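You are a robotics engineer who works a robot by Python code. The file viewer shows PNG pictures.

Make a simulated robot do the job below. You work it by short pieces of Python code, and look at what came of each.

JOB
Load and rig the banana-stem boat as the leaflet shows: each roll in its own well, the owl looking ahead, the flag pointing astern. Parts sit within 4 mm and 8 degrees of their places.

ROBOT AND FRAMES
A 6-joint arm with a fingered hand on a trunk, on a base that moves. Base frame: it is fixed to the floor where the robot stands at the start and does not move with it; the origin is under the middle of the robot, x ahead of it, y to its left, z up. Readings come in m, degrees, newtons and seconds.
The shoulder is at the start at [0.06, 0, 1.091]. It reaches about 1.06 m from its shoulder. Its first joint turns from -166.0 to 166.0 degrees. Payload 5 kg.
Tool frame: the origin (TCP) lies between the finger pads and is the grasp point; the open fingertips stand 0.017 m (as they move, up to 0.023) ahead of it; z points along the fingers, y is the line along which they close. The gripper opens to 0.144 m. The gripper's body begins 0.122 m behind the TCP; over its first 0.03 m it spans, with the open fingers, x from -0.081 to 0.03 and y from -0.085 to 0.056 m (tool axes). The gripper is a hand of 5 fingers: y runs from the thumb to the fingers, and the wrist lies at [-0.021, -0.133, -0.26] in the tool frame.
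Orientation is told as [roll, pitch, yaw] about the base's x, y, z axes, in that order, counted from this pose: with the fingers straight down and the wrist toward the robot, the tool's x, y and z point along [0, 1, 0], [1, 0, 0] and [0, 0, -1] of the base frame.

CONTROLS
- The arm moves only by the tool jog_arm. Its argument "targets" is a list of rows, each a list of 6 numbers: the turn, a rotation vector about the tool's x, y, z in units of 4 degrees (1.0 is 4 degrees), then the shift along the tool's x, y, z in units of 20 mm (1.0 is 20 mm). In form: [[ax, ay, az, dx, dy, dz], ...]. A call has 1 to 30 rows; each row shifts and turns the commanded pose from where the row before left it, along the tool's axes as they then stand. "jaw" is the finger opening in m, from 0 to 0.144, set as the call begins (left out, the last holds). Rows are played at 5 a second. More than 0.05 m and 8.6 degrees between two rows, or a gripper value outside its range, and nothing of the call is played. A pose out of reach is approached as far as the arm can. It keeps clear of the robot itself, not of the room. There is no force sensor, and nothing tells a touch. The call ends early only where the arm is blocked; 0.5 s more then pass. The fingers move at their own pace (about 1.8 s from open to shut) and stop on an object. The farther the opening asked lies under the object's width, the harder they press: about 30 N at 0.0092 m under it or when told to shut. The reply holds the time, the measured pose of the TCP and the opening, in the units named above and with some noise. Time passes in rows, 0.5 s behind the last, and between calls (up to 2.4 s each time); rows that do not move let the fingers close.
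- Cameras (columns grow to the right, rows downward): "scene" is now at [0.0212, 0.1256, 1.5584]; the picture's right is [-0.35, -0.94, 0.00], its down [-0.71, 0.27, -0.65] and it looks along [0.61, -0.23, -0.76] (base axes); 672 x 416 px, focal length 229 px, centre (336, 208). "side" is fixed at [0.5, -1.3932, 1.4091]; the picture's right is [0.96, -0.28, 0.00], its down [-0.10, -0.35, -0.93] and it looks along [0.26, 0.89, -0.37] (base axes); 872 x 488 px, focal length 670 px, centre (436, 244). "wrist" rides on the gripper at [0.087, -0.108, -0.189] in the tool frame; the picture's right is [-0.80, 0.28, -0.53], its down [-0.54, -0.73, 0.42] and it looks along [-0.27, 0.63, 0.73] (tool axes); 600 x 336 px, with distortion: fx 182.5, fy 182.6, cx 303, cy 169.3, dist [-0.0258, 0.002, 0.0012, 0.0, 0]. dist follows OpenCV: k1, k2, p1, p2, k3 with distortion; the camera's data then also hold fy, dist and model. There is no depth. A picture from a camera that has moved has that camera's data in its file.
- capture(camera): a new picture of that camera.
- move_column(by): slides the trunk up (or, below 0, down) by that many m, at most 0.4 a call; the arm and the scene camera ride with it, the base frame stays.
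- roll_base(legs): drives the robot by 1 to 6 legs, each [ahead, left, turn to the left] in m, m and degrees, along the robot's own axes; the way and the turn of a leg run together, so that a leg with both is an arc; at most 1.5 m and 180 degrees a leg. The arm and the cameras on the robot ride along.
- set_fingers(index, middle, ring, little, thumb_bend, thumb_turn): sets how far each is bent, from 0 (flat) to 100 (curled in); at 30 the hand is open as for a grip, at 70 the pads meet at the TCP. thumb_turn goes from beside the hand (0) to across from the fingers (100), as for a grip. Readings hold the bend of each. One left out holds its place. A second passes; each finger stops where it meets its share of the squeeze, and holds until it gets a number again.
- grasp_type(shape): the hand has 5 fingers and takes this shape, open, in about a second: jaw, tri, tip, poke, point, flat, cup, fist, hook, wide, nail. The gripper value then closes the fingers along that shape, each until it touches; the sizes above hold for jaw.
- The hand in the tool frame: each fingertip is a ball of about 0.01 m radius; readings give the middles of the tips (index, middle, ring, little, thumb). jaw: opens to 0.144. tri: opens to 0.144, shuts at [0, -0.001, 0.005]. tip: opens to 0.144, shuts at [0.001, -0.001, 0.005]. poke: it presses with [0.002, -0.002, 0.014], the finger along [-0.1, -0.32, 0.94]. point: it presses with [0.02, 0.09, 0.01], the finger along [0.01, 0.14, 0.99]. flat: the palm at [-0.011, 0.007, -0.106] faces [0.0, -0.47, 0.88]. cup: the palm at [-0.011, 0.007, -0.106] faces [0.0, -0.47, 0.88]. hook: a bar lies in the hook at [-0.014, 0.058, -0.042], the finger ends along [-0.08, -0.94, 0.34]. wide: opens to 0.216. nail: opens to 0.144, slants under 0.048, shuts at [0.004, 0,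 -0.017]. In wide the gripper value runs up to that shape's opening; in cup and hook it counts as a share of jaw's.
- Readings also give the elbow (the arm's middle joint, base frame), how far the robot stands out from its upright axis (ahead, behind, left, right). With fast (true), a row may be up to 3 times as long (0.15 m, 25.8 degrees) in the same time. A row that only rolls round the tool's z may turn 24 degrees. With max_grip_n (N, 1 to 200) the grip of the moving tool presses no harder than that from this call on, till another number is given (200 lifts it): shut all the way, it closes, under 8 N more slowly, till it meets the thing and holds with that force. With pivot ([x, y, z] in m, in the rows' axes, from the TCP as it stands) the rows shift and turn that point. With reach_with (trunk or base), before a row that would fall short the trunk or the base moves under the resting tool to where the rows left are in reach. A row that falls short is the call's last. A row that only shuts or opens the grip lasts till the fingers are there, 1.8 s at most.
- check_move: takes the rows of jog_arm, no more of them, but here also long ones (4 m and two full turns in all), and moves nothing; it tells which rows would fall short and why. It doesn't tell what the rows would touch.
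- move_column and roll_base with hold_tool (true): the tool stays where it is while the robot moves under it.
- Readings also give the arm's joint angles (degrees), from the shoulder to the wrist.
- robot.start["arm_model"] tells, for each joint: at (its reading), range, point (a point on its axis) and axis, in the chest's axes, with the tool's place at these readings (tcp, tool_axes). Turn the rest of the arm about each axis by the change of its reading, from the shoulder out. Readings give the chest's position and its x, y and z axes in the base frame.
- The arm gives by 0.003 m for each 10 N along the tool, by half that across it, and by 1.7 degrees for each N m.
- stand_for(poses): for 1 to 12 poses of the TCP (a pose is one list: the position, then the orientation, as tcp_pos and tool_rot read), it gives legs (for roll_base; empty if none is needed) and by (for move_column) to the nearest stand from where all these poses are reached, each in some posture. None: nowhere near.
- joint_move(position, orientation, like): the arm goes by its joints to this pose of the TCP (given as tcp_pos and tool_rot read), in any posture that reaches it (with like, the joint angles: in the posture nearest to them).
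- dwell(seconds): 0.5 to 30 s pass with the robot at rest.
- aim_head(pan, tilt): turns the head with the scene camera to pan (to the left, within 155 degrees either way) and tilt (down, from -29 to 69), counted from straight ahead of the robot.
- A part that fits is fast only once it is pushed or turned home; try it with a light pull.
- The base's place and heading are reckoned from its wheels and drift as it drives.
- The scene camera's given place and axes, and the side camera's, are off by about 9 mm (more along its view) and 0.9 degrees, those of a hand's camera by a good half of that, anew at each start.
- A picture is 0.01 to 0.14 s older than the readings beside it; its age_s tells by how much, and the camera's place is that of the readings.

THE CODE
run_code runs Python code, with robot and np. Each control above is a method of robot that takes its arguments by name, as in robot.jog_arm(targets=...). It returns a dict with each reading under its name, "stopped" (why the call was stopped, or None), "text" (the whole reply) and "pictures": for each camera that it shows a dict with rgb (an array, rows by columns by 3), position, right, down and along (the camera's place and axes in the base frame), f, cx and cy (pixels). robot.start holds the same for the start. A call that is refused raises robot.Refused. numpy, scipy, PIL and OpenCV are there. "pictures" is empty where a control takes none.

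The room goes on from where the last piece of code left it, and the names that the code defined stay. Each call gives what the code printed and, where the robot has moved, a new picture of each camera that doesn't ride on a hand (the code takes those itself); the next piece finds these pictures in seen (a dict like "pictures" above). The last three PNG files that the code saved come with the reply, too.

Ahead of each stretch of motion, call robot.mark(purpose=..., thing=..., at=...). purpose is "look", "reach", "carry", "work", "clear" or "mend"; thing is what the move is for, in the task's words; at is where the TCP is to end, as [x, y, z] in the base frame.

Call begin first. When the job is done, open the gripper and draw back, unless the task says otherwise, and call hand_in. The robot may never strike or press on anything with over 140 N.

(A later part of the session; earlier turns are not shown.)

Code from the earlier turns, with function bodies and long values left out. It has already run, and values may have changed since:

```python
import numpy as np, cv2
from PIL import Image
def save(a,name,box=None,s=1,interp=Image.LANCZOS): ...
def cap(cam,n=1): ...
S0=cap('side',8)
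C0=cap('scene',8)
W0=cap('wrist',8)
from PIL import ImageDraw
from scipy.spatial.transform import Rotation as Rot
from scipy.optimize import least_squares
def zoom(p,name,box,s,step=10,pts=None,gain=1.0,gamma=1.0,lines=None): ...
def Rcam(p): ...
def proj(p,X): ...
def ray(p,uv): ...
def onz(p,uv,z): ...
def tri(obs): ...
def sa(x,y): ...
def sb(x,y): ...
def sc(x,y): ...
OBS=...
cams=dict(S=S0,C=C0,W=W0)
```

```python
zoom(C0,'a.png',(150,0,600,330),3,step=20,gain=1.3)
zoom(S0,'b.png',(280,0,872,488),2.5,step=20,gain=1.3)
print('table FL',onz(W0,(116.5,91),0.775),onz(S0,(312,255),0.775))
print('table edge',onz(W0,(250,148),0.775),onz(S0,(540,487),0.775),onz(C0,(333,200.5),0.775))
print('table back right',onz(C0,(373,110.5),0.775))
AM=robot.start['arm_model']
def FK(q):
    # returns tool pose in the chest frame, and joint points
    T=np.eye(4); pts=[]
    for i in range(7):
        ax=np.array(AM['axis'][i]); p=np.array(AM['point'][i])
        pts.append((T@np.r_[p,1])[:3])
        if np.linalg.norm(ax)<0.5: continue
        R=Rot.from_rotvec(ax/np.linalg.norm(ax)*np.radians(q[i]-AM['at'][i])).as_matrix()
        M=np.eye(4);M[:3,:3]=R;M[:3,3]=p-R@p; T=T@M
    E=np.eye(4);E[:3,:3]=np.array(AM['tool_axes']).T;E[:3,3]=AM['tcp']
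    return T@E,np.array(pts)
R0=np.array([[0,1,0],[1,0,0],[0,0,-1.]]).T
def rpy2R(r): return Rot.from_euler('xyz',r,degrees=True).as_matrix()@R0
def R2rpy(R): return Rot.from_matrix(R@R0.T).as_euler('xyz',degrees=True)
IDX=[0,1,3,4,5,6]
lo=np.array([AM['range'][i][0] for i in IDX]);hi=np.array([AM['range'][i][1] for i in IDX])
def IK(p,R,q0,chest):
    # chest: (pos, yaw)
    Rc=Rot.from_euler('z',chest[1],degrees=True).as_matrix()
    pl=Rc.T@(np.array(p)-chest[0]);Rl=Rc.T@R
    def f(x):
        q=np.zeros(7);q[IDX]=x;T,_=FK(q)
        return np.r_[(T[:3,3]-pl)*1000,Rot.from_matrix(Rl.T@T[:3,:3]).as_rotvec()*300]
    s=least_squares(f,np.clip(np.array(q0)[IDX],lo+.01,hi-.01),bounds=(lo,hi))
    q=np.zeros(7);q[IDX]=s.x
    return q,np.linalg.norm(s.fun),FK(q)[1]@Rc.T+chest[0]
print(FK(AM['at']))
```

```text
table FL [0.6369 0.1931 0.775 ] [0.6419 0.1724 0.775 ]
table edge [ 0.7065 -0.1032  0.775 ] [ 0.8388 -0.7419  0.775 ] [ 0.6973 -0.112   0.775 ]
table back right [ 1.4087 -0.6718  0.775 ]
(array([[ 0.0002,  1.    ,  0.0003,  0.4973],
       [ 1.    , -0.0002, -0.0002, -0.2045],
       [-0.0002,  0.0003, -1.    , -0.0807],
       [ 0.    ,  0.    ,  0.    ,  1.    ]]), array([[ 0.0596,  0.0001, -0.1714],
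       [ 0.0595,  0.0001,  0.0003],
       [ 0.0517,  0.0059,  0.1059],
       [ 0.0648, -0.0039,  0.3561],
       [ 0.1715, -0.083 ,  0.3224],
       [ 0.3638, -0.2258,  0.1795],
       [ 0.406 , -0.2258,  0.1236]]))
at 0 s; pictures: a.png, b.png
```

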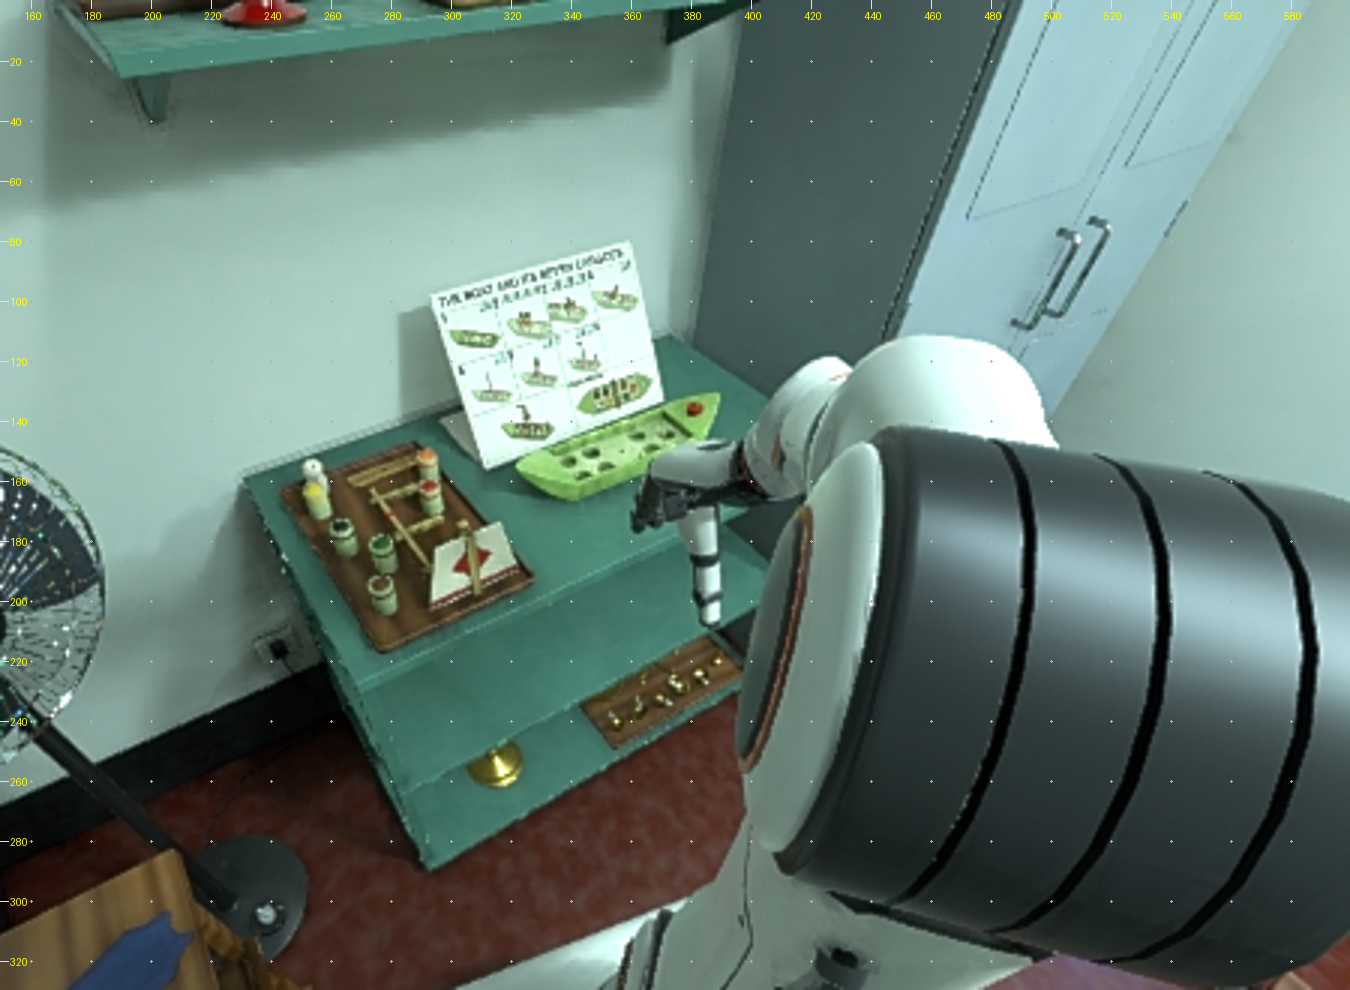

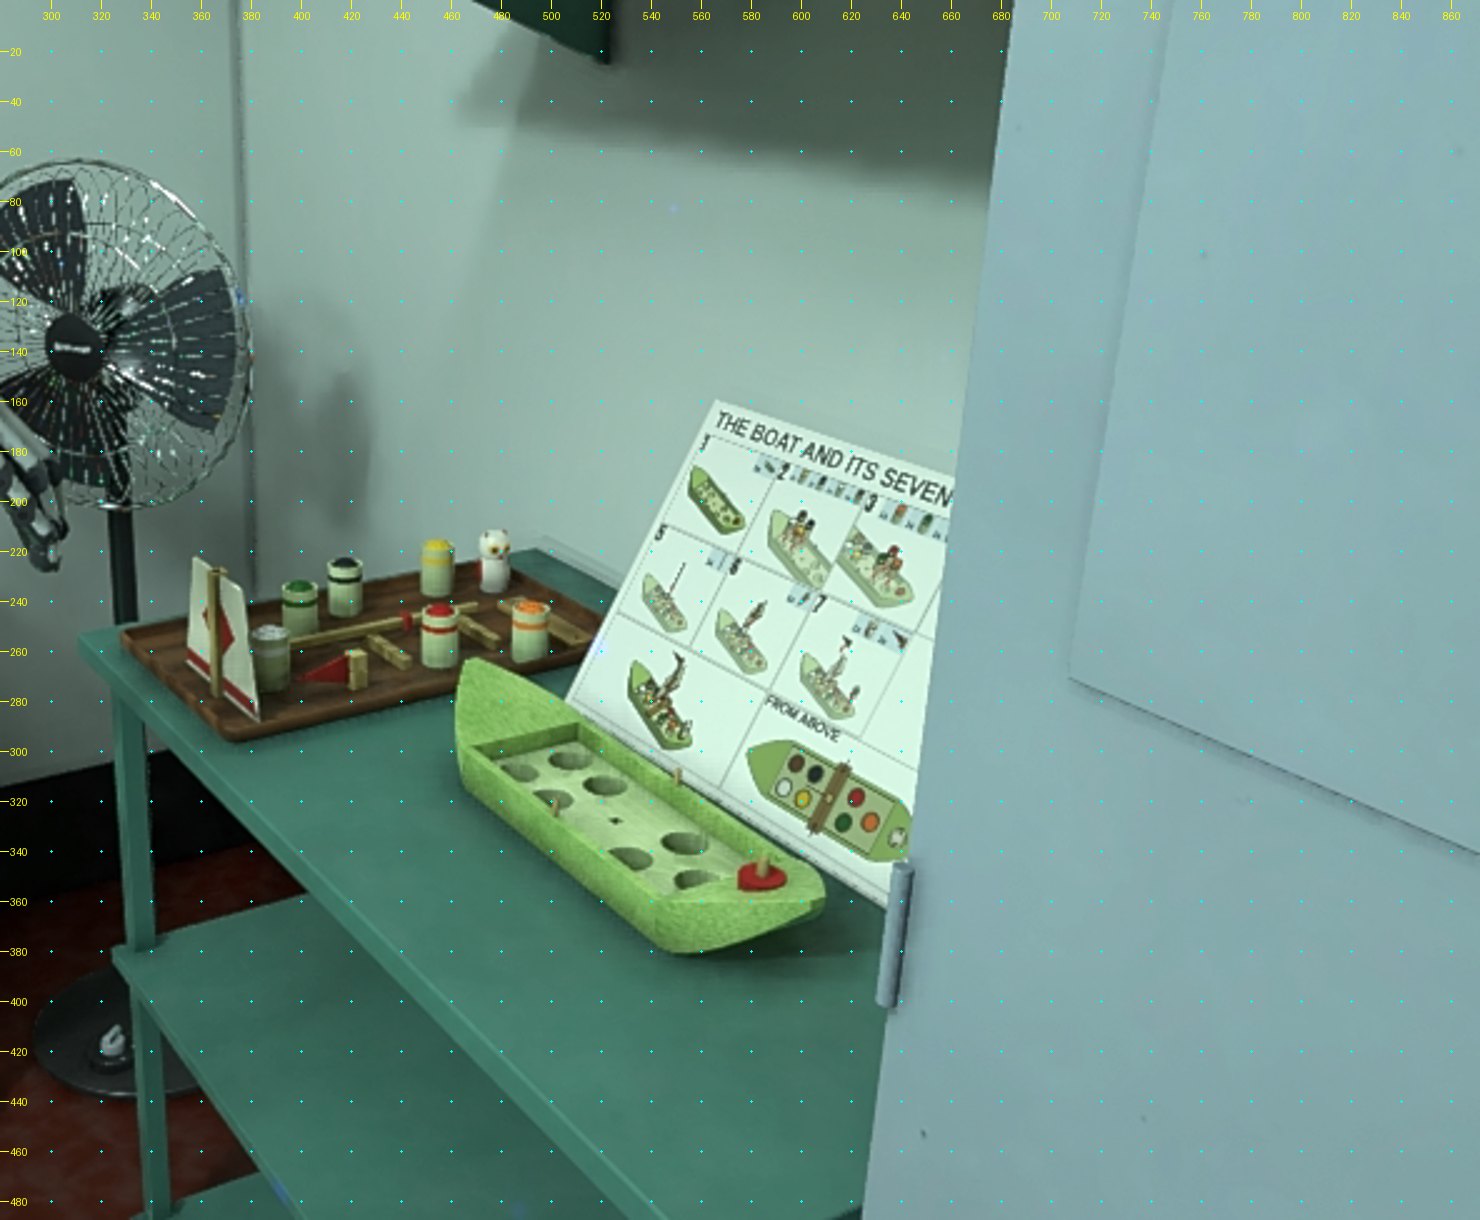

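```python
print('bracket',tri([(S0,(522,24)),(C0,(203,39))]))
print('shelf corner ray',[onz(C0,(190,23),z) for z in (1.35,1.4,1.45)])
print('floor board',onz(C0,(553,355),0.1),onz(C0,(578,325),0.1),onz(C0,(553,355),0.0))
def Rz(d): return Rot.from_euler('z',d,degrees=True).as_matrix()
def Rdown(yaw): return Rz(yaw)@R0
def Rhor(yaw,pitch=0): # tool x up, z along yaw
    return Rz(yaw)@Rot.from_euler('y',pitch,degrees=True).as_matrix()@np.array([[0,0,1],[0,-1,0],[1,0,0.]]).T
keys={'look':((0.93,-0.1,0.95),Rdown(57)),'yellow':((1.02,0.191,0.825),Rdown(57)),'brown':((0.762,0.126,0.825),Rdown(57)),'white':((0.79,-0.01,0.825),Rdown(102)),
'owl':((1.082,0.184,0.825),Rdown(57)),'owl102':((1.082,0.184,0.825),Rdown(102)),'thwart':((1.098,0.065,0.79),Rdown(12)),'mast':((0.88,0.065,0.80),Rdown(102)),
'wellb':((0.991,-0.256,0.825),Rdown(57)),'wellr':((1.02,-0.41,0.825),Rdown(57)),'thw_put':((0.986,-0.36,0.825),Rdown(102)),
'mastput':((0.986,-0.36,0.95),Rhor(12)),'mastputm30':((0.986,-0.36,0.95),Rhor(-30)),
'sail':((0.748,-0.011,0.88),Rdown(13)),'sailup':((0.986,-0.36,1.17),Rdown(102)),'sailup2':((0.986,-0.36,1.17),Rdown(-78)),'flag':((0.873,-0.026,0.81),Rdown(102)),'flagput':((0.986,-0.36,1.05),Rdown(12)),'owlput':((1.018,-0.52,0.88),Rdown(57))}
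for base,h in [((0.285,-0.22,1.091),12)]:
    ch=(np.array(base),h); q=np.array(AM['at'])
    for k,(p,R) in keys.items():
        q1,e,pts=IK(p,R,q,ch); print(k,q1.round(0),round(e,1),'elbow',pts[3].round(2),'wrist',pts[5].round(2))
        if e<1:q=q1
```

```text
bracket (array([1.205 , 0.232 , 1.3097]), [array([ 0. , -0.2]), array([0.1, 0.2])])
shelf corner ray [array([1.2688, 0.2629, 1.35  ]), array([0.9694, 0.2299, 1.4   ]), array([0.6701, 0.197 , 1.45  ])]
floor board [-0.1993 -1.0444  0.1   ] [-0.143  -1.3186  0.1   ] [-0.2144 -1.1247  0.    ]
look [  14.   22.    0.  102.   32.   53. -103.] 0.0 elbow [ 0.51 -0.21  1.4 ] wrist [ 0.88 -0.22  1.21]
yellow [-12.  54.   0.  67.  29.  37. -71.] 0.0 elbow [ 0.63 -0.08  1.27] wrist [0.97 0.07 1.09]
brown [ -18.   21.    0.  126.   88.   18. -120.] 0.0 elbow [ 0.48 -0.13  1.41] wrist [0.71 0.   1.09]
white [   4.   30.    0.  111.   31.   63. -145.] 0.0 elbow [ 0.55 -0.18  1.38] wrist [ 0.84 -0.14  1.09]
owl [ -9.  66.   0.  46.  19.  48. -67.] 0.0 elbow [ 0.66 -0.08  1.2 ] wrist [1.03 0.06 1.09]
owl102 [  -7.   84.    0.   12.   11.   90. -116.] 45.1 elbow [ 0.68 -0.09  1.09] wrist [1.07 0.04 1.08]
thwart [ -8.  55.   0.  71. -20.  20.  15.] 0.0 elbow [ 0.64 -0.1   1.26] wrist [0.97 0.02 1.05]
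mast [  -2.   45.    0.   88.   29.   65. -136.] 0.0 elbow [ 0.61 -0.14  1.31] wrist [ 0.93 -0.06  1.06]
wellb [  28.   45.    0.   85.   33.   58. -121.] 0.0 elbow [ 0.61 -0.28  1.32] wrist [ 0.94 -0.38  1.09]
wellr [  40.   58.    0.   60.   20.   77. -125.] 0.0 elbow [ 0.63 -0.36  1.24] wrist [ 0.97 -0.53  1.09]
thw_put [  34.   69.    0.   40.   -8.  114. -166.] 0.0 elbow [ 0.66 -0.34  1.18] wrist [ 1.03 -0.49  1.09]
mastput [  11.   35.    0.  128. -164.   83. -125.] 76.8 elbow [ 0.58 -0.2   1.36] wrist [ 0.74 -0.2   0.98]
mastputm30 [   1.   50.    0.  107. -133.  103. -145.] 0.0 elbow [ 0.63 -0.15  1.29] wrist [ 0.83 -0.11  0.93]
sail [  -9.   -0.    0.  138. -164.  -15. -172.] 76.6 elbow [ 0.38 -0.19  1.45] wrist [ 0.66 -0.08  1.17]
sailup [  34.   51.    0.   25.  -27.  151. -172.] 48.1 elbow [ 0.62 -0.32  1.28] wrist [ 0.98 -0.47  1.42]
sailup2 [  15.   60.    0.    2. -160. -144.  -63.] 59.3 elbow [ 0.67 -0.23  1.23] wrist [ 1.01 -0.24  1.46]
flag [   7.   41.    0.   94.   25.   69. -144.] 0.0 elbow [ 0.6  -0.18  1.33] wrist [ 0.92 -0.15  1.07]
flagput [ 33.  20.   0.  90.  17.  49. -63.] 0.0 elbow [ 0.49 -0.26  1.41] wrist [ 0.86 -0.41  1.31]
owlput [  47.   71.    0.   29.    6.  101. -129.] 0.0 elbow [ 0.63 -0.41  1.17] wrist [ 0.96 -0.64  1.14]
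at 0 s; pictures: none, as the robot has not moved
```

```python
rng=np.random.default_rng(0)
# faster FK
_AX=[np.array(AM['axis'][i])/np.linalg.norm(AM['axis'][i]) for i in IDX];_PT=[np.array(AM['point'][i]) for i in IDX];_AT=np.array(AM['at'])[IDX]
_K=[np.array([[0,-a[2],a[1]],[a[2],0,-a[0]],[-a[1],a[0],0]]) for a in _AX];_K2=[k@k for k in _K]
_TA=np.array(AM['tool_axes']).T;_TP=np.array(AM['tcp'])
def fk6(x):
    R=np.eye(3);t=np.zeros(3);ax=[];pt=[]
    for i in range(6):
        ax.append(R@_AX[i]);pt.append(R@_PT[i]+t)
        a=np.radians(x[i]-_AT[i]);Ri=np.eye(3)+np.sin(a)*_K[i]+(1-np.cos(a))*_K2[i]
        t=t+R@(_PT[i]-Ri@_PT[i]);R=R@Ri
    return R@_TP+t,R@_TA,np.array(ax),np.array(pt)
def ik6(p,R,x0,chest,it=60):
    Rc=Rz(chest[1]);pl=Rc.T@(np.array(p)-chest[0]);Rl=Rc.T@R;x=np.array(x0,float)
    for k in range(it):
        pp,RR,ax,pt=fk6(x)
        e=np.r_[pl-pp,0.3*cv2.Rodrigues(Rl@RR.T)[0].ravel()]
        J=np.vstack([np.cross(ax,pp-pt).T,0.3*ax.T])
        if np.linalg.norm(e)<1e-4:break
        dx=np.linalg.solve(J.T@J+1e-4*np.eye(6),J.T@e);m=np.abs(dx).max()
        if m>0.3:dx*=0.3/m
        x=np.clip(x+np.degrees(dx),lo,hi)
    return x,np.linalg.norm(e)*1000,np.linalg.svd(J)[1][-1],pt@Rc.T+chest[0]
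def allik(p,R,chest,n=25):
    out=[]
    for i in range(n):
        x0=rng.uniform(lo,hi);x0[0]=rng.uniform(-20,50);x0[1]=rng.uniform(0,60);x0[2]=rng.uniform(40,130)
        x,e,s,pt=ik6(p,R,x0,chest)
        if e<0.5 and not any(np.abs(x-o[0]).max()<3 for o in out): out.append((x,s,pt))
    return out
ch=(np.array((0.32,-0.26,1.091)),12)
T={'mast11':((0.986,-0.36,0.93),Rhor(11)),'mast11p20':((0.986,-0.36,0.93),Rhor(11,20)),'mast-79':((0.986,-0.36,0.93),Rhor(-79)),'mast101':((0.986,-0.36,0.93),Rhor(101)),'mast-79p20':((0.986,-0.36,0.93),Rhor(-79,20)),
'sail13':((0.748,-0.011,0.88),Rdown(13)),'sail-167':((0.748,-0.011,0.88),Rdown(-167)),'sail103':((0.748,-0.011,0.88),Rdown(103)),'sailup101':((0.986,-0.36,1.15),Rdown(101)),'sailup-79':((0.986,-0.36,1.15),Rdown(-79)),'sailup11':((0.986,-0.36,1.15),Rdown(11)),
'thw101':((0.986,-0.36,0.82),Rdown(101)),'thw-79':((0.986,-0.36,0.82),Rdown(-79)),'thw12':((1.098,0.065,0.79),Rdown(12)),'owl57':((1.082,0.184,0.825),Rdown(57)),'owl12':((1.082,0.184,0.825),Rdown(12))}
for k,(p,R) in T.items():
    print(k,[(x.round(0).astype(int).tolist(),round(s,3)) for x,s,pt in allik(p,R,ch)])
```

```text
mast11 [([17, 44, 134, 55, -107, 123], np.float64(0.091))]
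mast11p20 [([17, 27, 138, 45, -72, 91], np.float64(0.097))]
mast-79 []
mast101 [([49, 70, 67, 41, 120, -88], np.float64(0.1))]
mast-79p20 [([-1, 68, 55, -112, 147, 154], np.float64(0.046))]
sail13 [([-25, -1, 145, -86, 17, 97], np.float64(0.03)), ([-25, -1, 145, 103, -17, -75], np.float64(0.03))]
sail-167 [([-18, 33, 95, -136, -106, 47], np.float64(0.105)), ([-18, 33, 95, -23, 106, 160], np.float64(0.107))]
sail103 [([-3, 16, 123, -114, -61, 73], np.float64(0.117)), ([-3, 16, 123, 33, 61, -140], np.float64(0.121))]
sailup101 []
sailup-79 [([11, 19, 77, -66, 95, 57], np.float64(0.091))]
sailup11 [([30, 9, 90, -142, -59, 157], np.float64(0.102)), ([30, 9, 90, 7, 59, -55], np.float64(0.104))]
thw101 [([32, 58, 62, 0, 100, -162], np.float64(0.077)), ([32, 58, 62, -118, -100, 80], np.float64(0.072))]
thw-79 [([11, 38, 98, -66, 58, 101], np.float64(0.099)), ([11, 38, 98, 145, -59, -48], np.float64(0.102))]
thw12 [([-12, 53, 76, -31, 19, 30], np.float64(0.041)), ([-12, 53, 76, 159, -19, -141], np.float64(0.041))]
owl57 [([-13, 62, 53, 21, 43, -64], np.float64(0.062)), ([-13, 62, 53, -137, -43, 138], np.float64(0.061))]
owl12 [([-22, 57, 63, 161, -33, -129], np.float64(0.062)), ([-22, 57, 63, -36, 33, 34], np.float64(0.061))]
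at 0 s; pictures: none, as the robot has not moved
```

```python
robot.mark(purpose="reach",thing="stand at the table by the boat and the tray of parts",at=[0.84,-0.387,1.01])
r=robot.roll_base(legs=[[0.278,-0.321,12]])
print(r['text'])
L=[robot.capture(camera='wrist') for i in range(6)]
print(L[0].keys())
for l in L: print(l['pictures']['wrist']['position'],l['pictures']['wrist']['along'])
W1=cap('wrist',8);C1=cap('scene',8);S1=cap('side',8)
zoom(W1,'a.png',(0,0,600,336),2.5,step=0)
```

```text
t: 2.7
tcp_pos: [0.8437, -0.3969, 1.0101]
tool_rot: [-0.1, 0.1, 11.6]
grip_width: 0.1437
shape: jaw
bend: [30.0, 30.0, 30.0, 30.0, 30.0, 97.0]
fingertips: [[0.0093, 0.0815, 0.005], [-0.0157, 0.0816, 0.0064], [-0.0388, 0.0828, 0.0008], [-0.061, 0.0797, -0.0264], [-0.0003, -0.083, 0.0033]]
joint angles: [36.6, -5.2, 0.0, 126.0, 28.8, 40.1, -74.9]
elbow: [0.3824, -0.2889, 1.4495]
trunk travel left (down, up): [-0.5, 0.09]
robot x, y, heading: [0.3131, -0.2962, 11.6]
stands out: [0.606, 0.319, 0.319, 0.319]
chest position: [0.3163, -0.2967, 1.0903]
chest axes: [[0.9796, 0.2008, -0.0003], [-0.2008, 0.9796, -0.0001], [0.0002, 0.0001, 1.0]]
head pan, tilt: [-20.5, 49.4]
dict_keys(['stopped', 'text', 'taken', 'pictures'])
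[ 0.721  -0.3333  1.1987] [ 0.6662 -0.1368 -0.7332]
[ 0.721  -0.3333  1.1987] [ 0.6662 -0.1368 -0.7332]
[ 0.721  -0.3333  1.1987] [ 0.6662 -0.1368 -0.7332]
[ 0.721  -0.3333  1.1987] [ 0.6662 -0.1368 -0.7332]
[ 0.721  -0.3333  1.1987] [ 0.6662 -0.1368 -0.7332]
[ 0.721  -0.3333  1.1987] [ 0.6662 -0.1368 -0.7332]
at 3 s; pictures: scene, side, a.png
```

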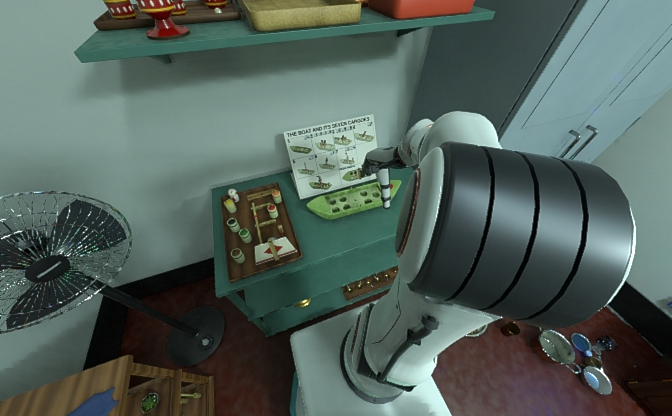

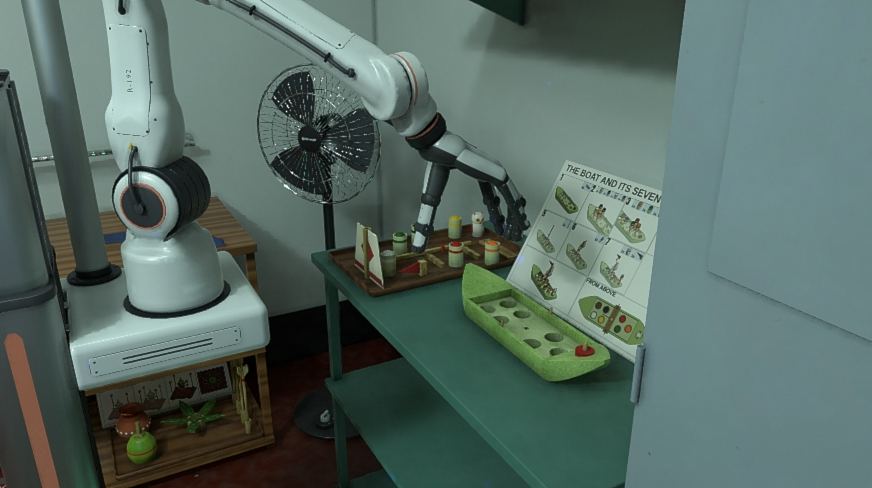

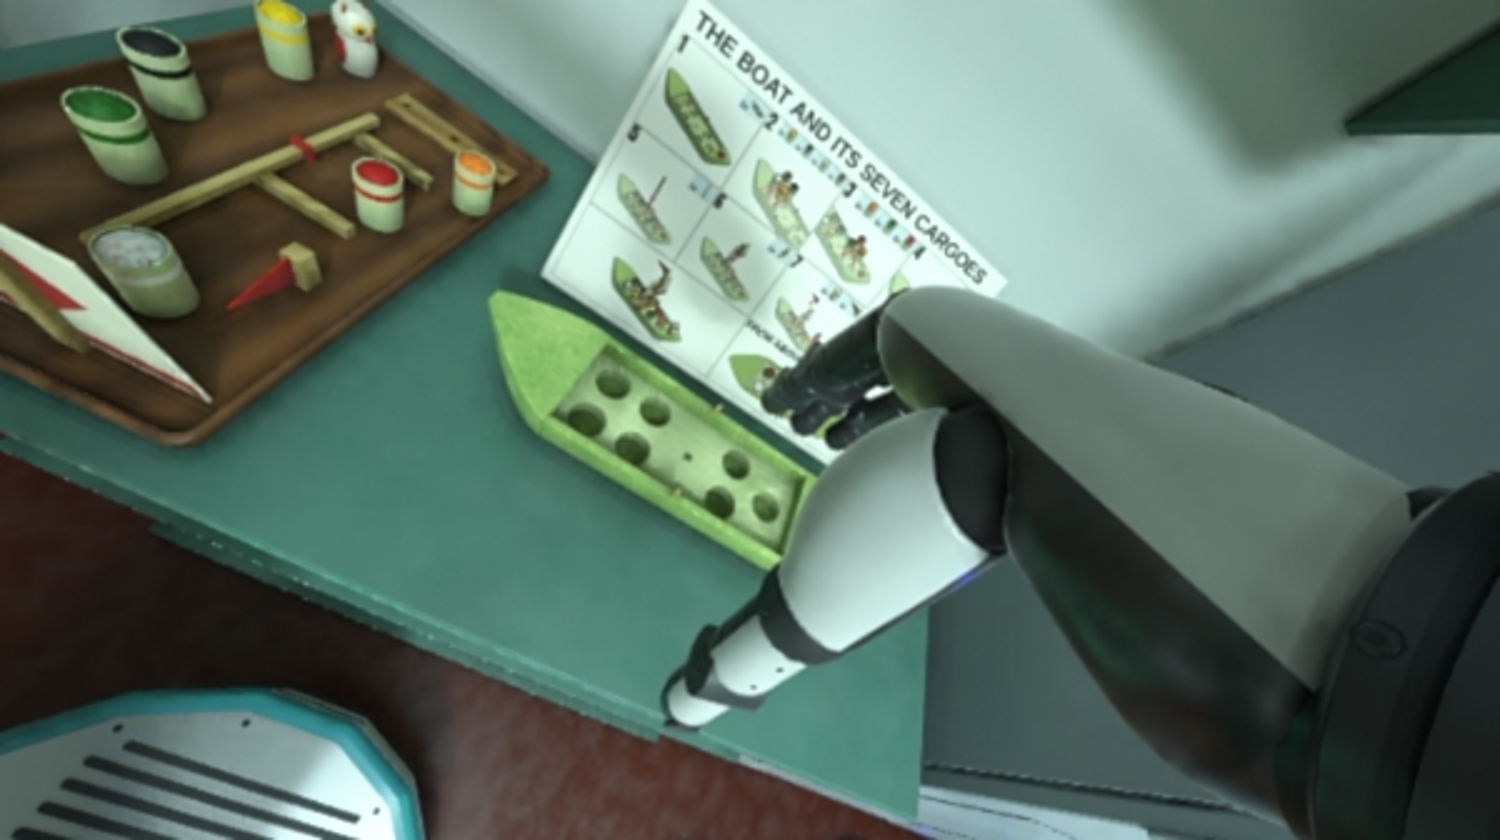

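```python
r1=r
zoom(W1,'a.png',(0,0,230,185),6.5)
zoom(W1,'b.png',(185,105,345,245),9)
zoom(C1,'c.png',(205,105,410,300),7,gain=1.2)
```

```text
at 3 s; pictures: a.png, b.png, c.png
```

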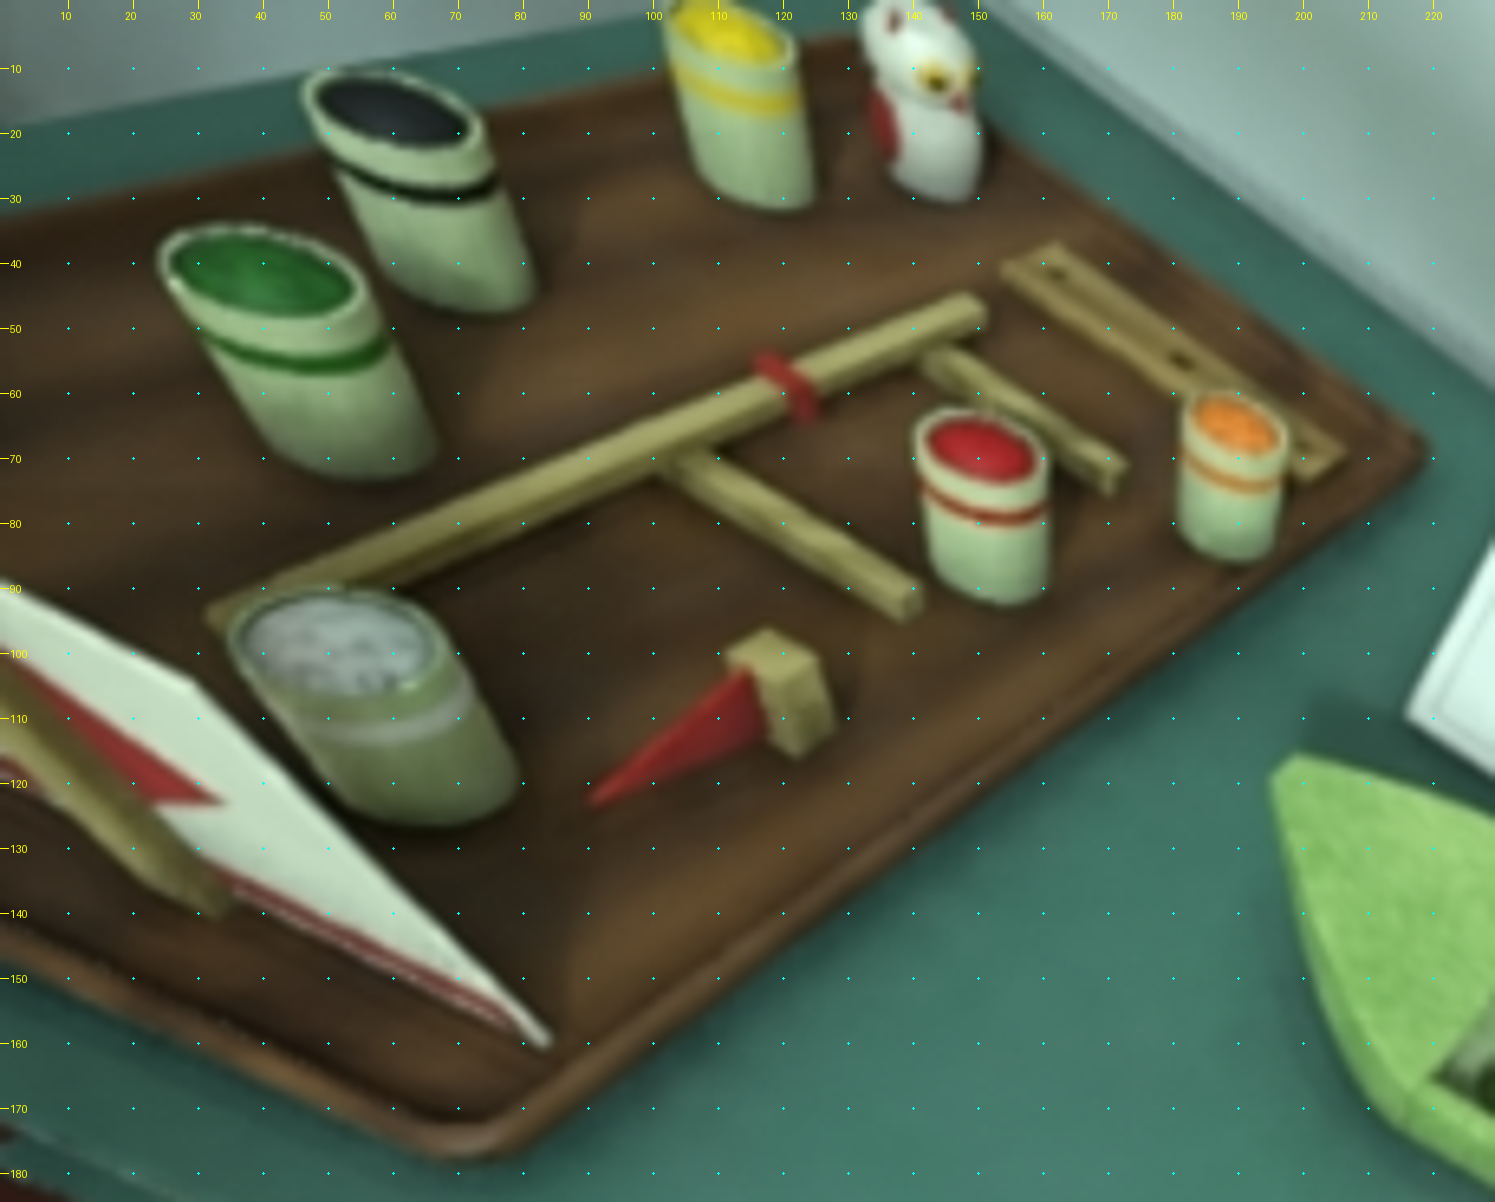

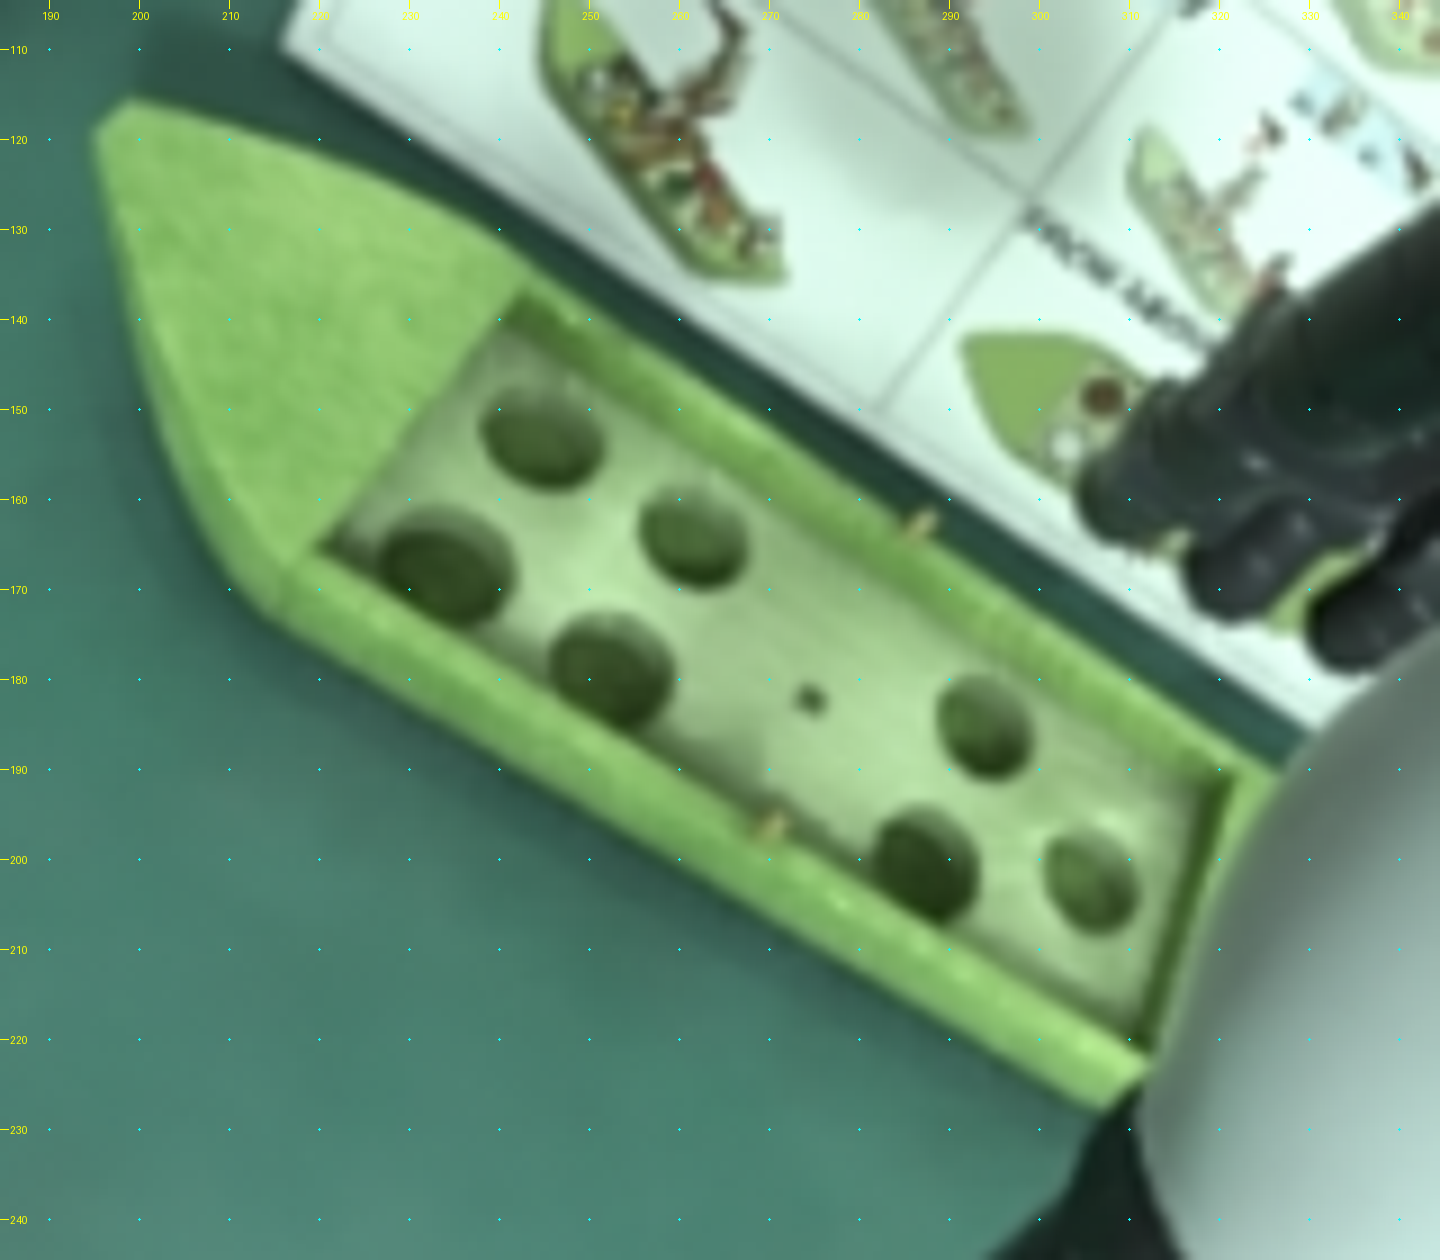

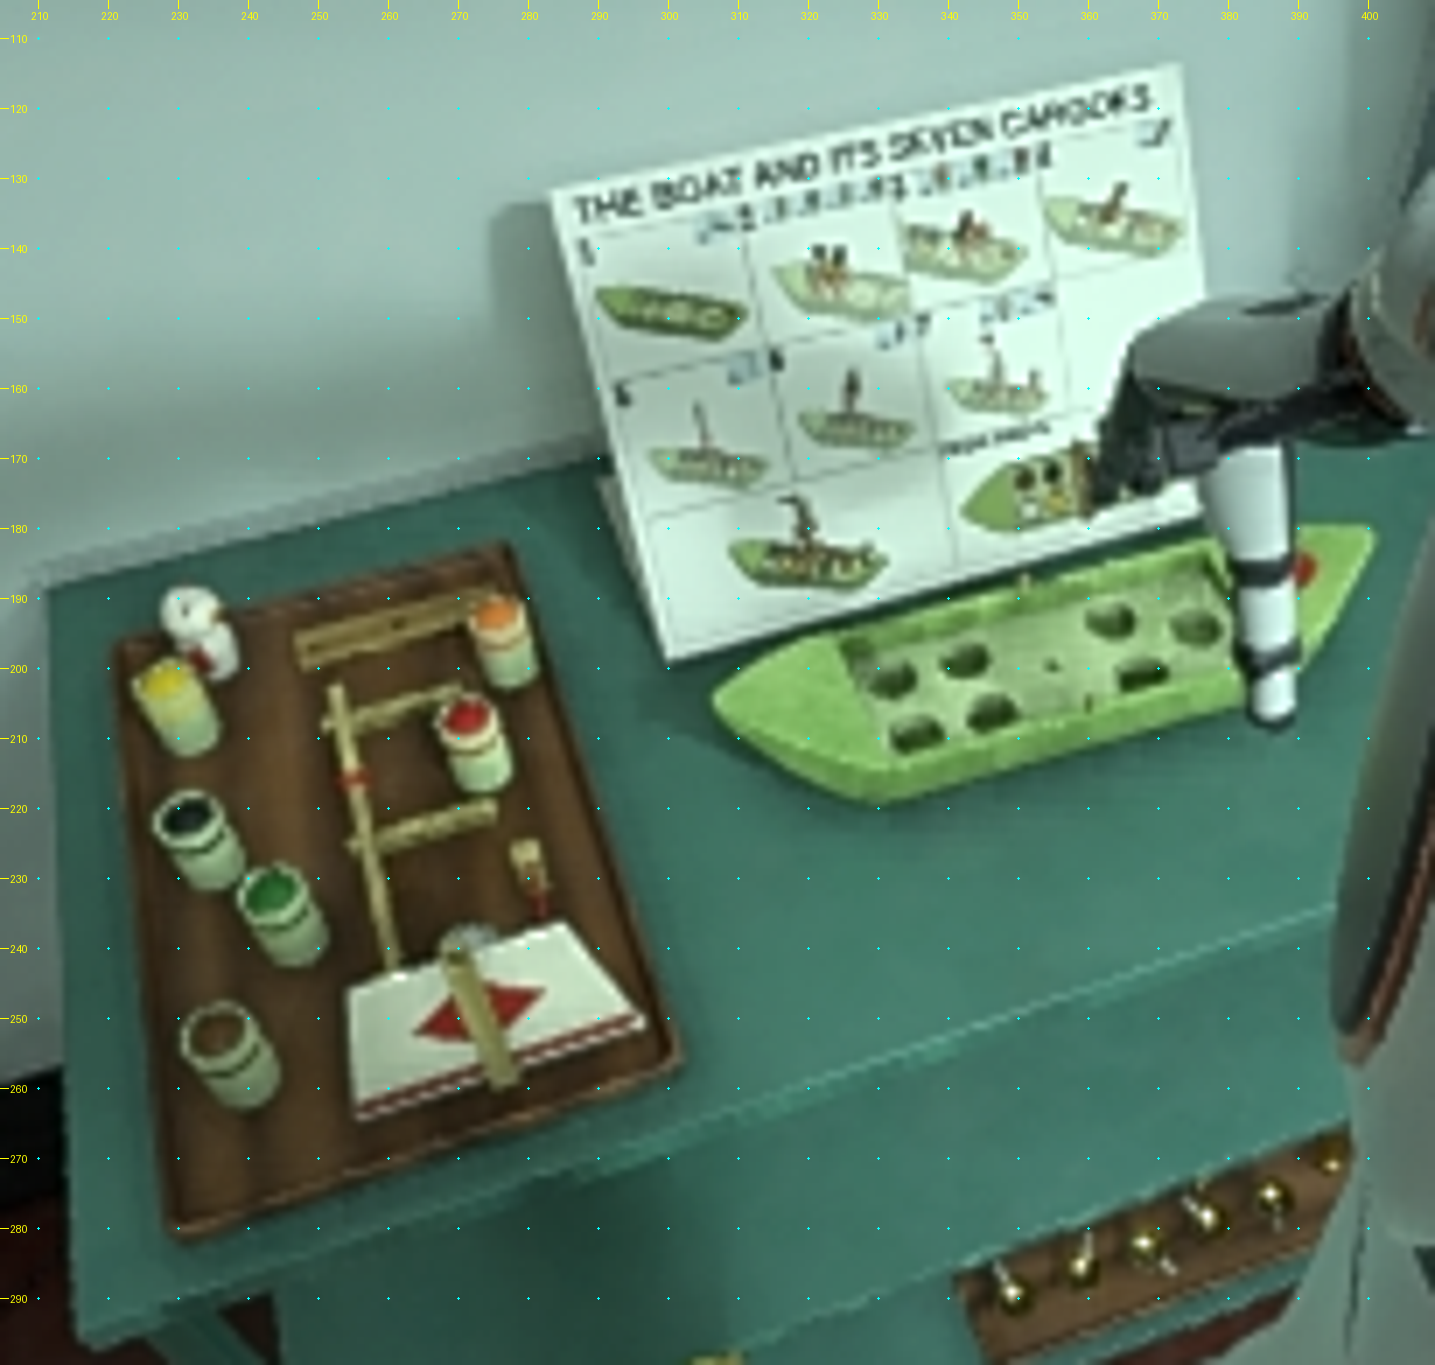

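```python
robot.mark(purpose="reach",thing="brown roll",at=[0.762,0.126,0.825])
r=robot.grasp_type(shape='tip'); print(r['text'])
W2=cap('wrist',8);S2=cap('side',8);r2=r
print(W2['position'],W2['along'])
zoom(W2,'a.png',(0,0,600,336),2.5,step=0)
zoom(S2,'b.png',(380,110,560,280),7)
```

```text
t: 3.6
tcp_pos: [0.8438, -0.3972, 1.0102]
tool_rot: [-0.1, 0.0, 11.5]
grip_width: 0.1361
shape: tip
bend: [31.0, 90.0, 93.0, 93.0, 31.0, 97.0]
fingertips: [[-0.0004, 0.0814, 0.0034], [-0.0134, -0.0057, -0.0614], [-0.0364, -0.009, -0.073], [-0.052, -0.012, -0.0818], [-0.0003, -0.083, 0.0033]]
joint angles: [36.6, -5.3, 0.0, 126.1, 28.9, 40.0, -74.8]
elbow: [0.3825, -0.2902, 1.4486]
trunk travel left (down, up): [-0.5, 0.09]
robot x, y, heading: [0.3131, -0.2962, 11.6]
stands out: [0.591, 0.319, 0.319, 0.319]
chest position: [0.3165, -0.2969, 1.0903]
chest axes: [[0.9797, 0.2006, -0.0004], [-0.2006, 0.9797, 0.0001], [0.0004, 0.0, 1.0]]
head pan, tilt: [-20.5, 49.4]
[ 0.7211 -0.3335  1.1986] [ 0.6664 -0.137  -0.7329]
at 9 s; pictures: scene, side, a.png, b.png
```

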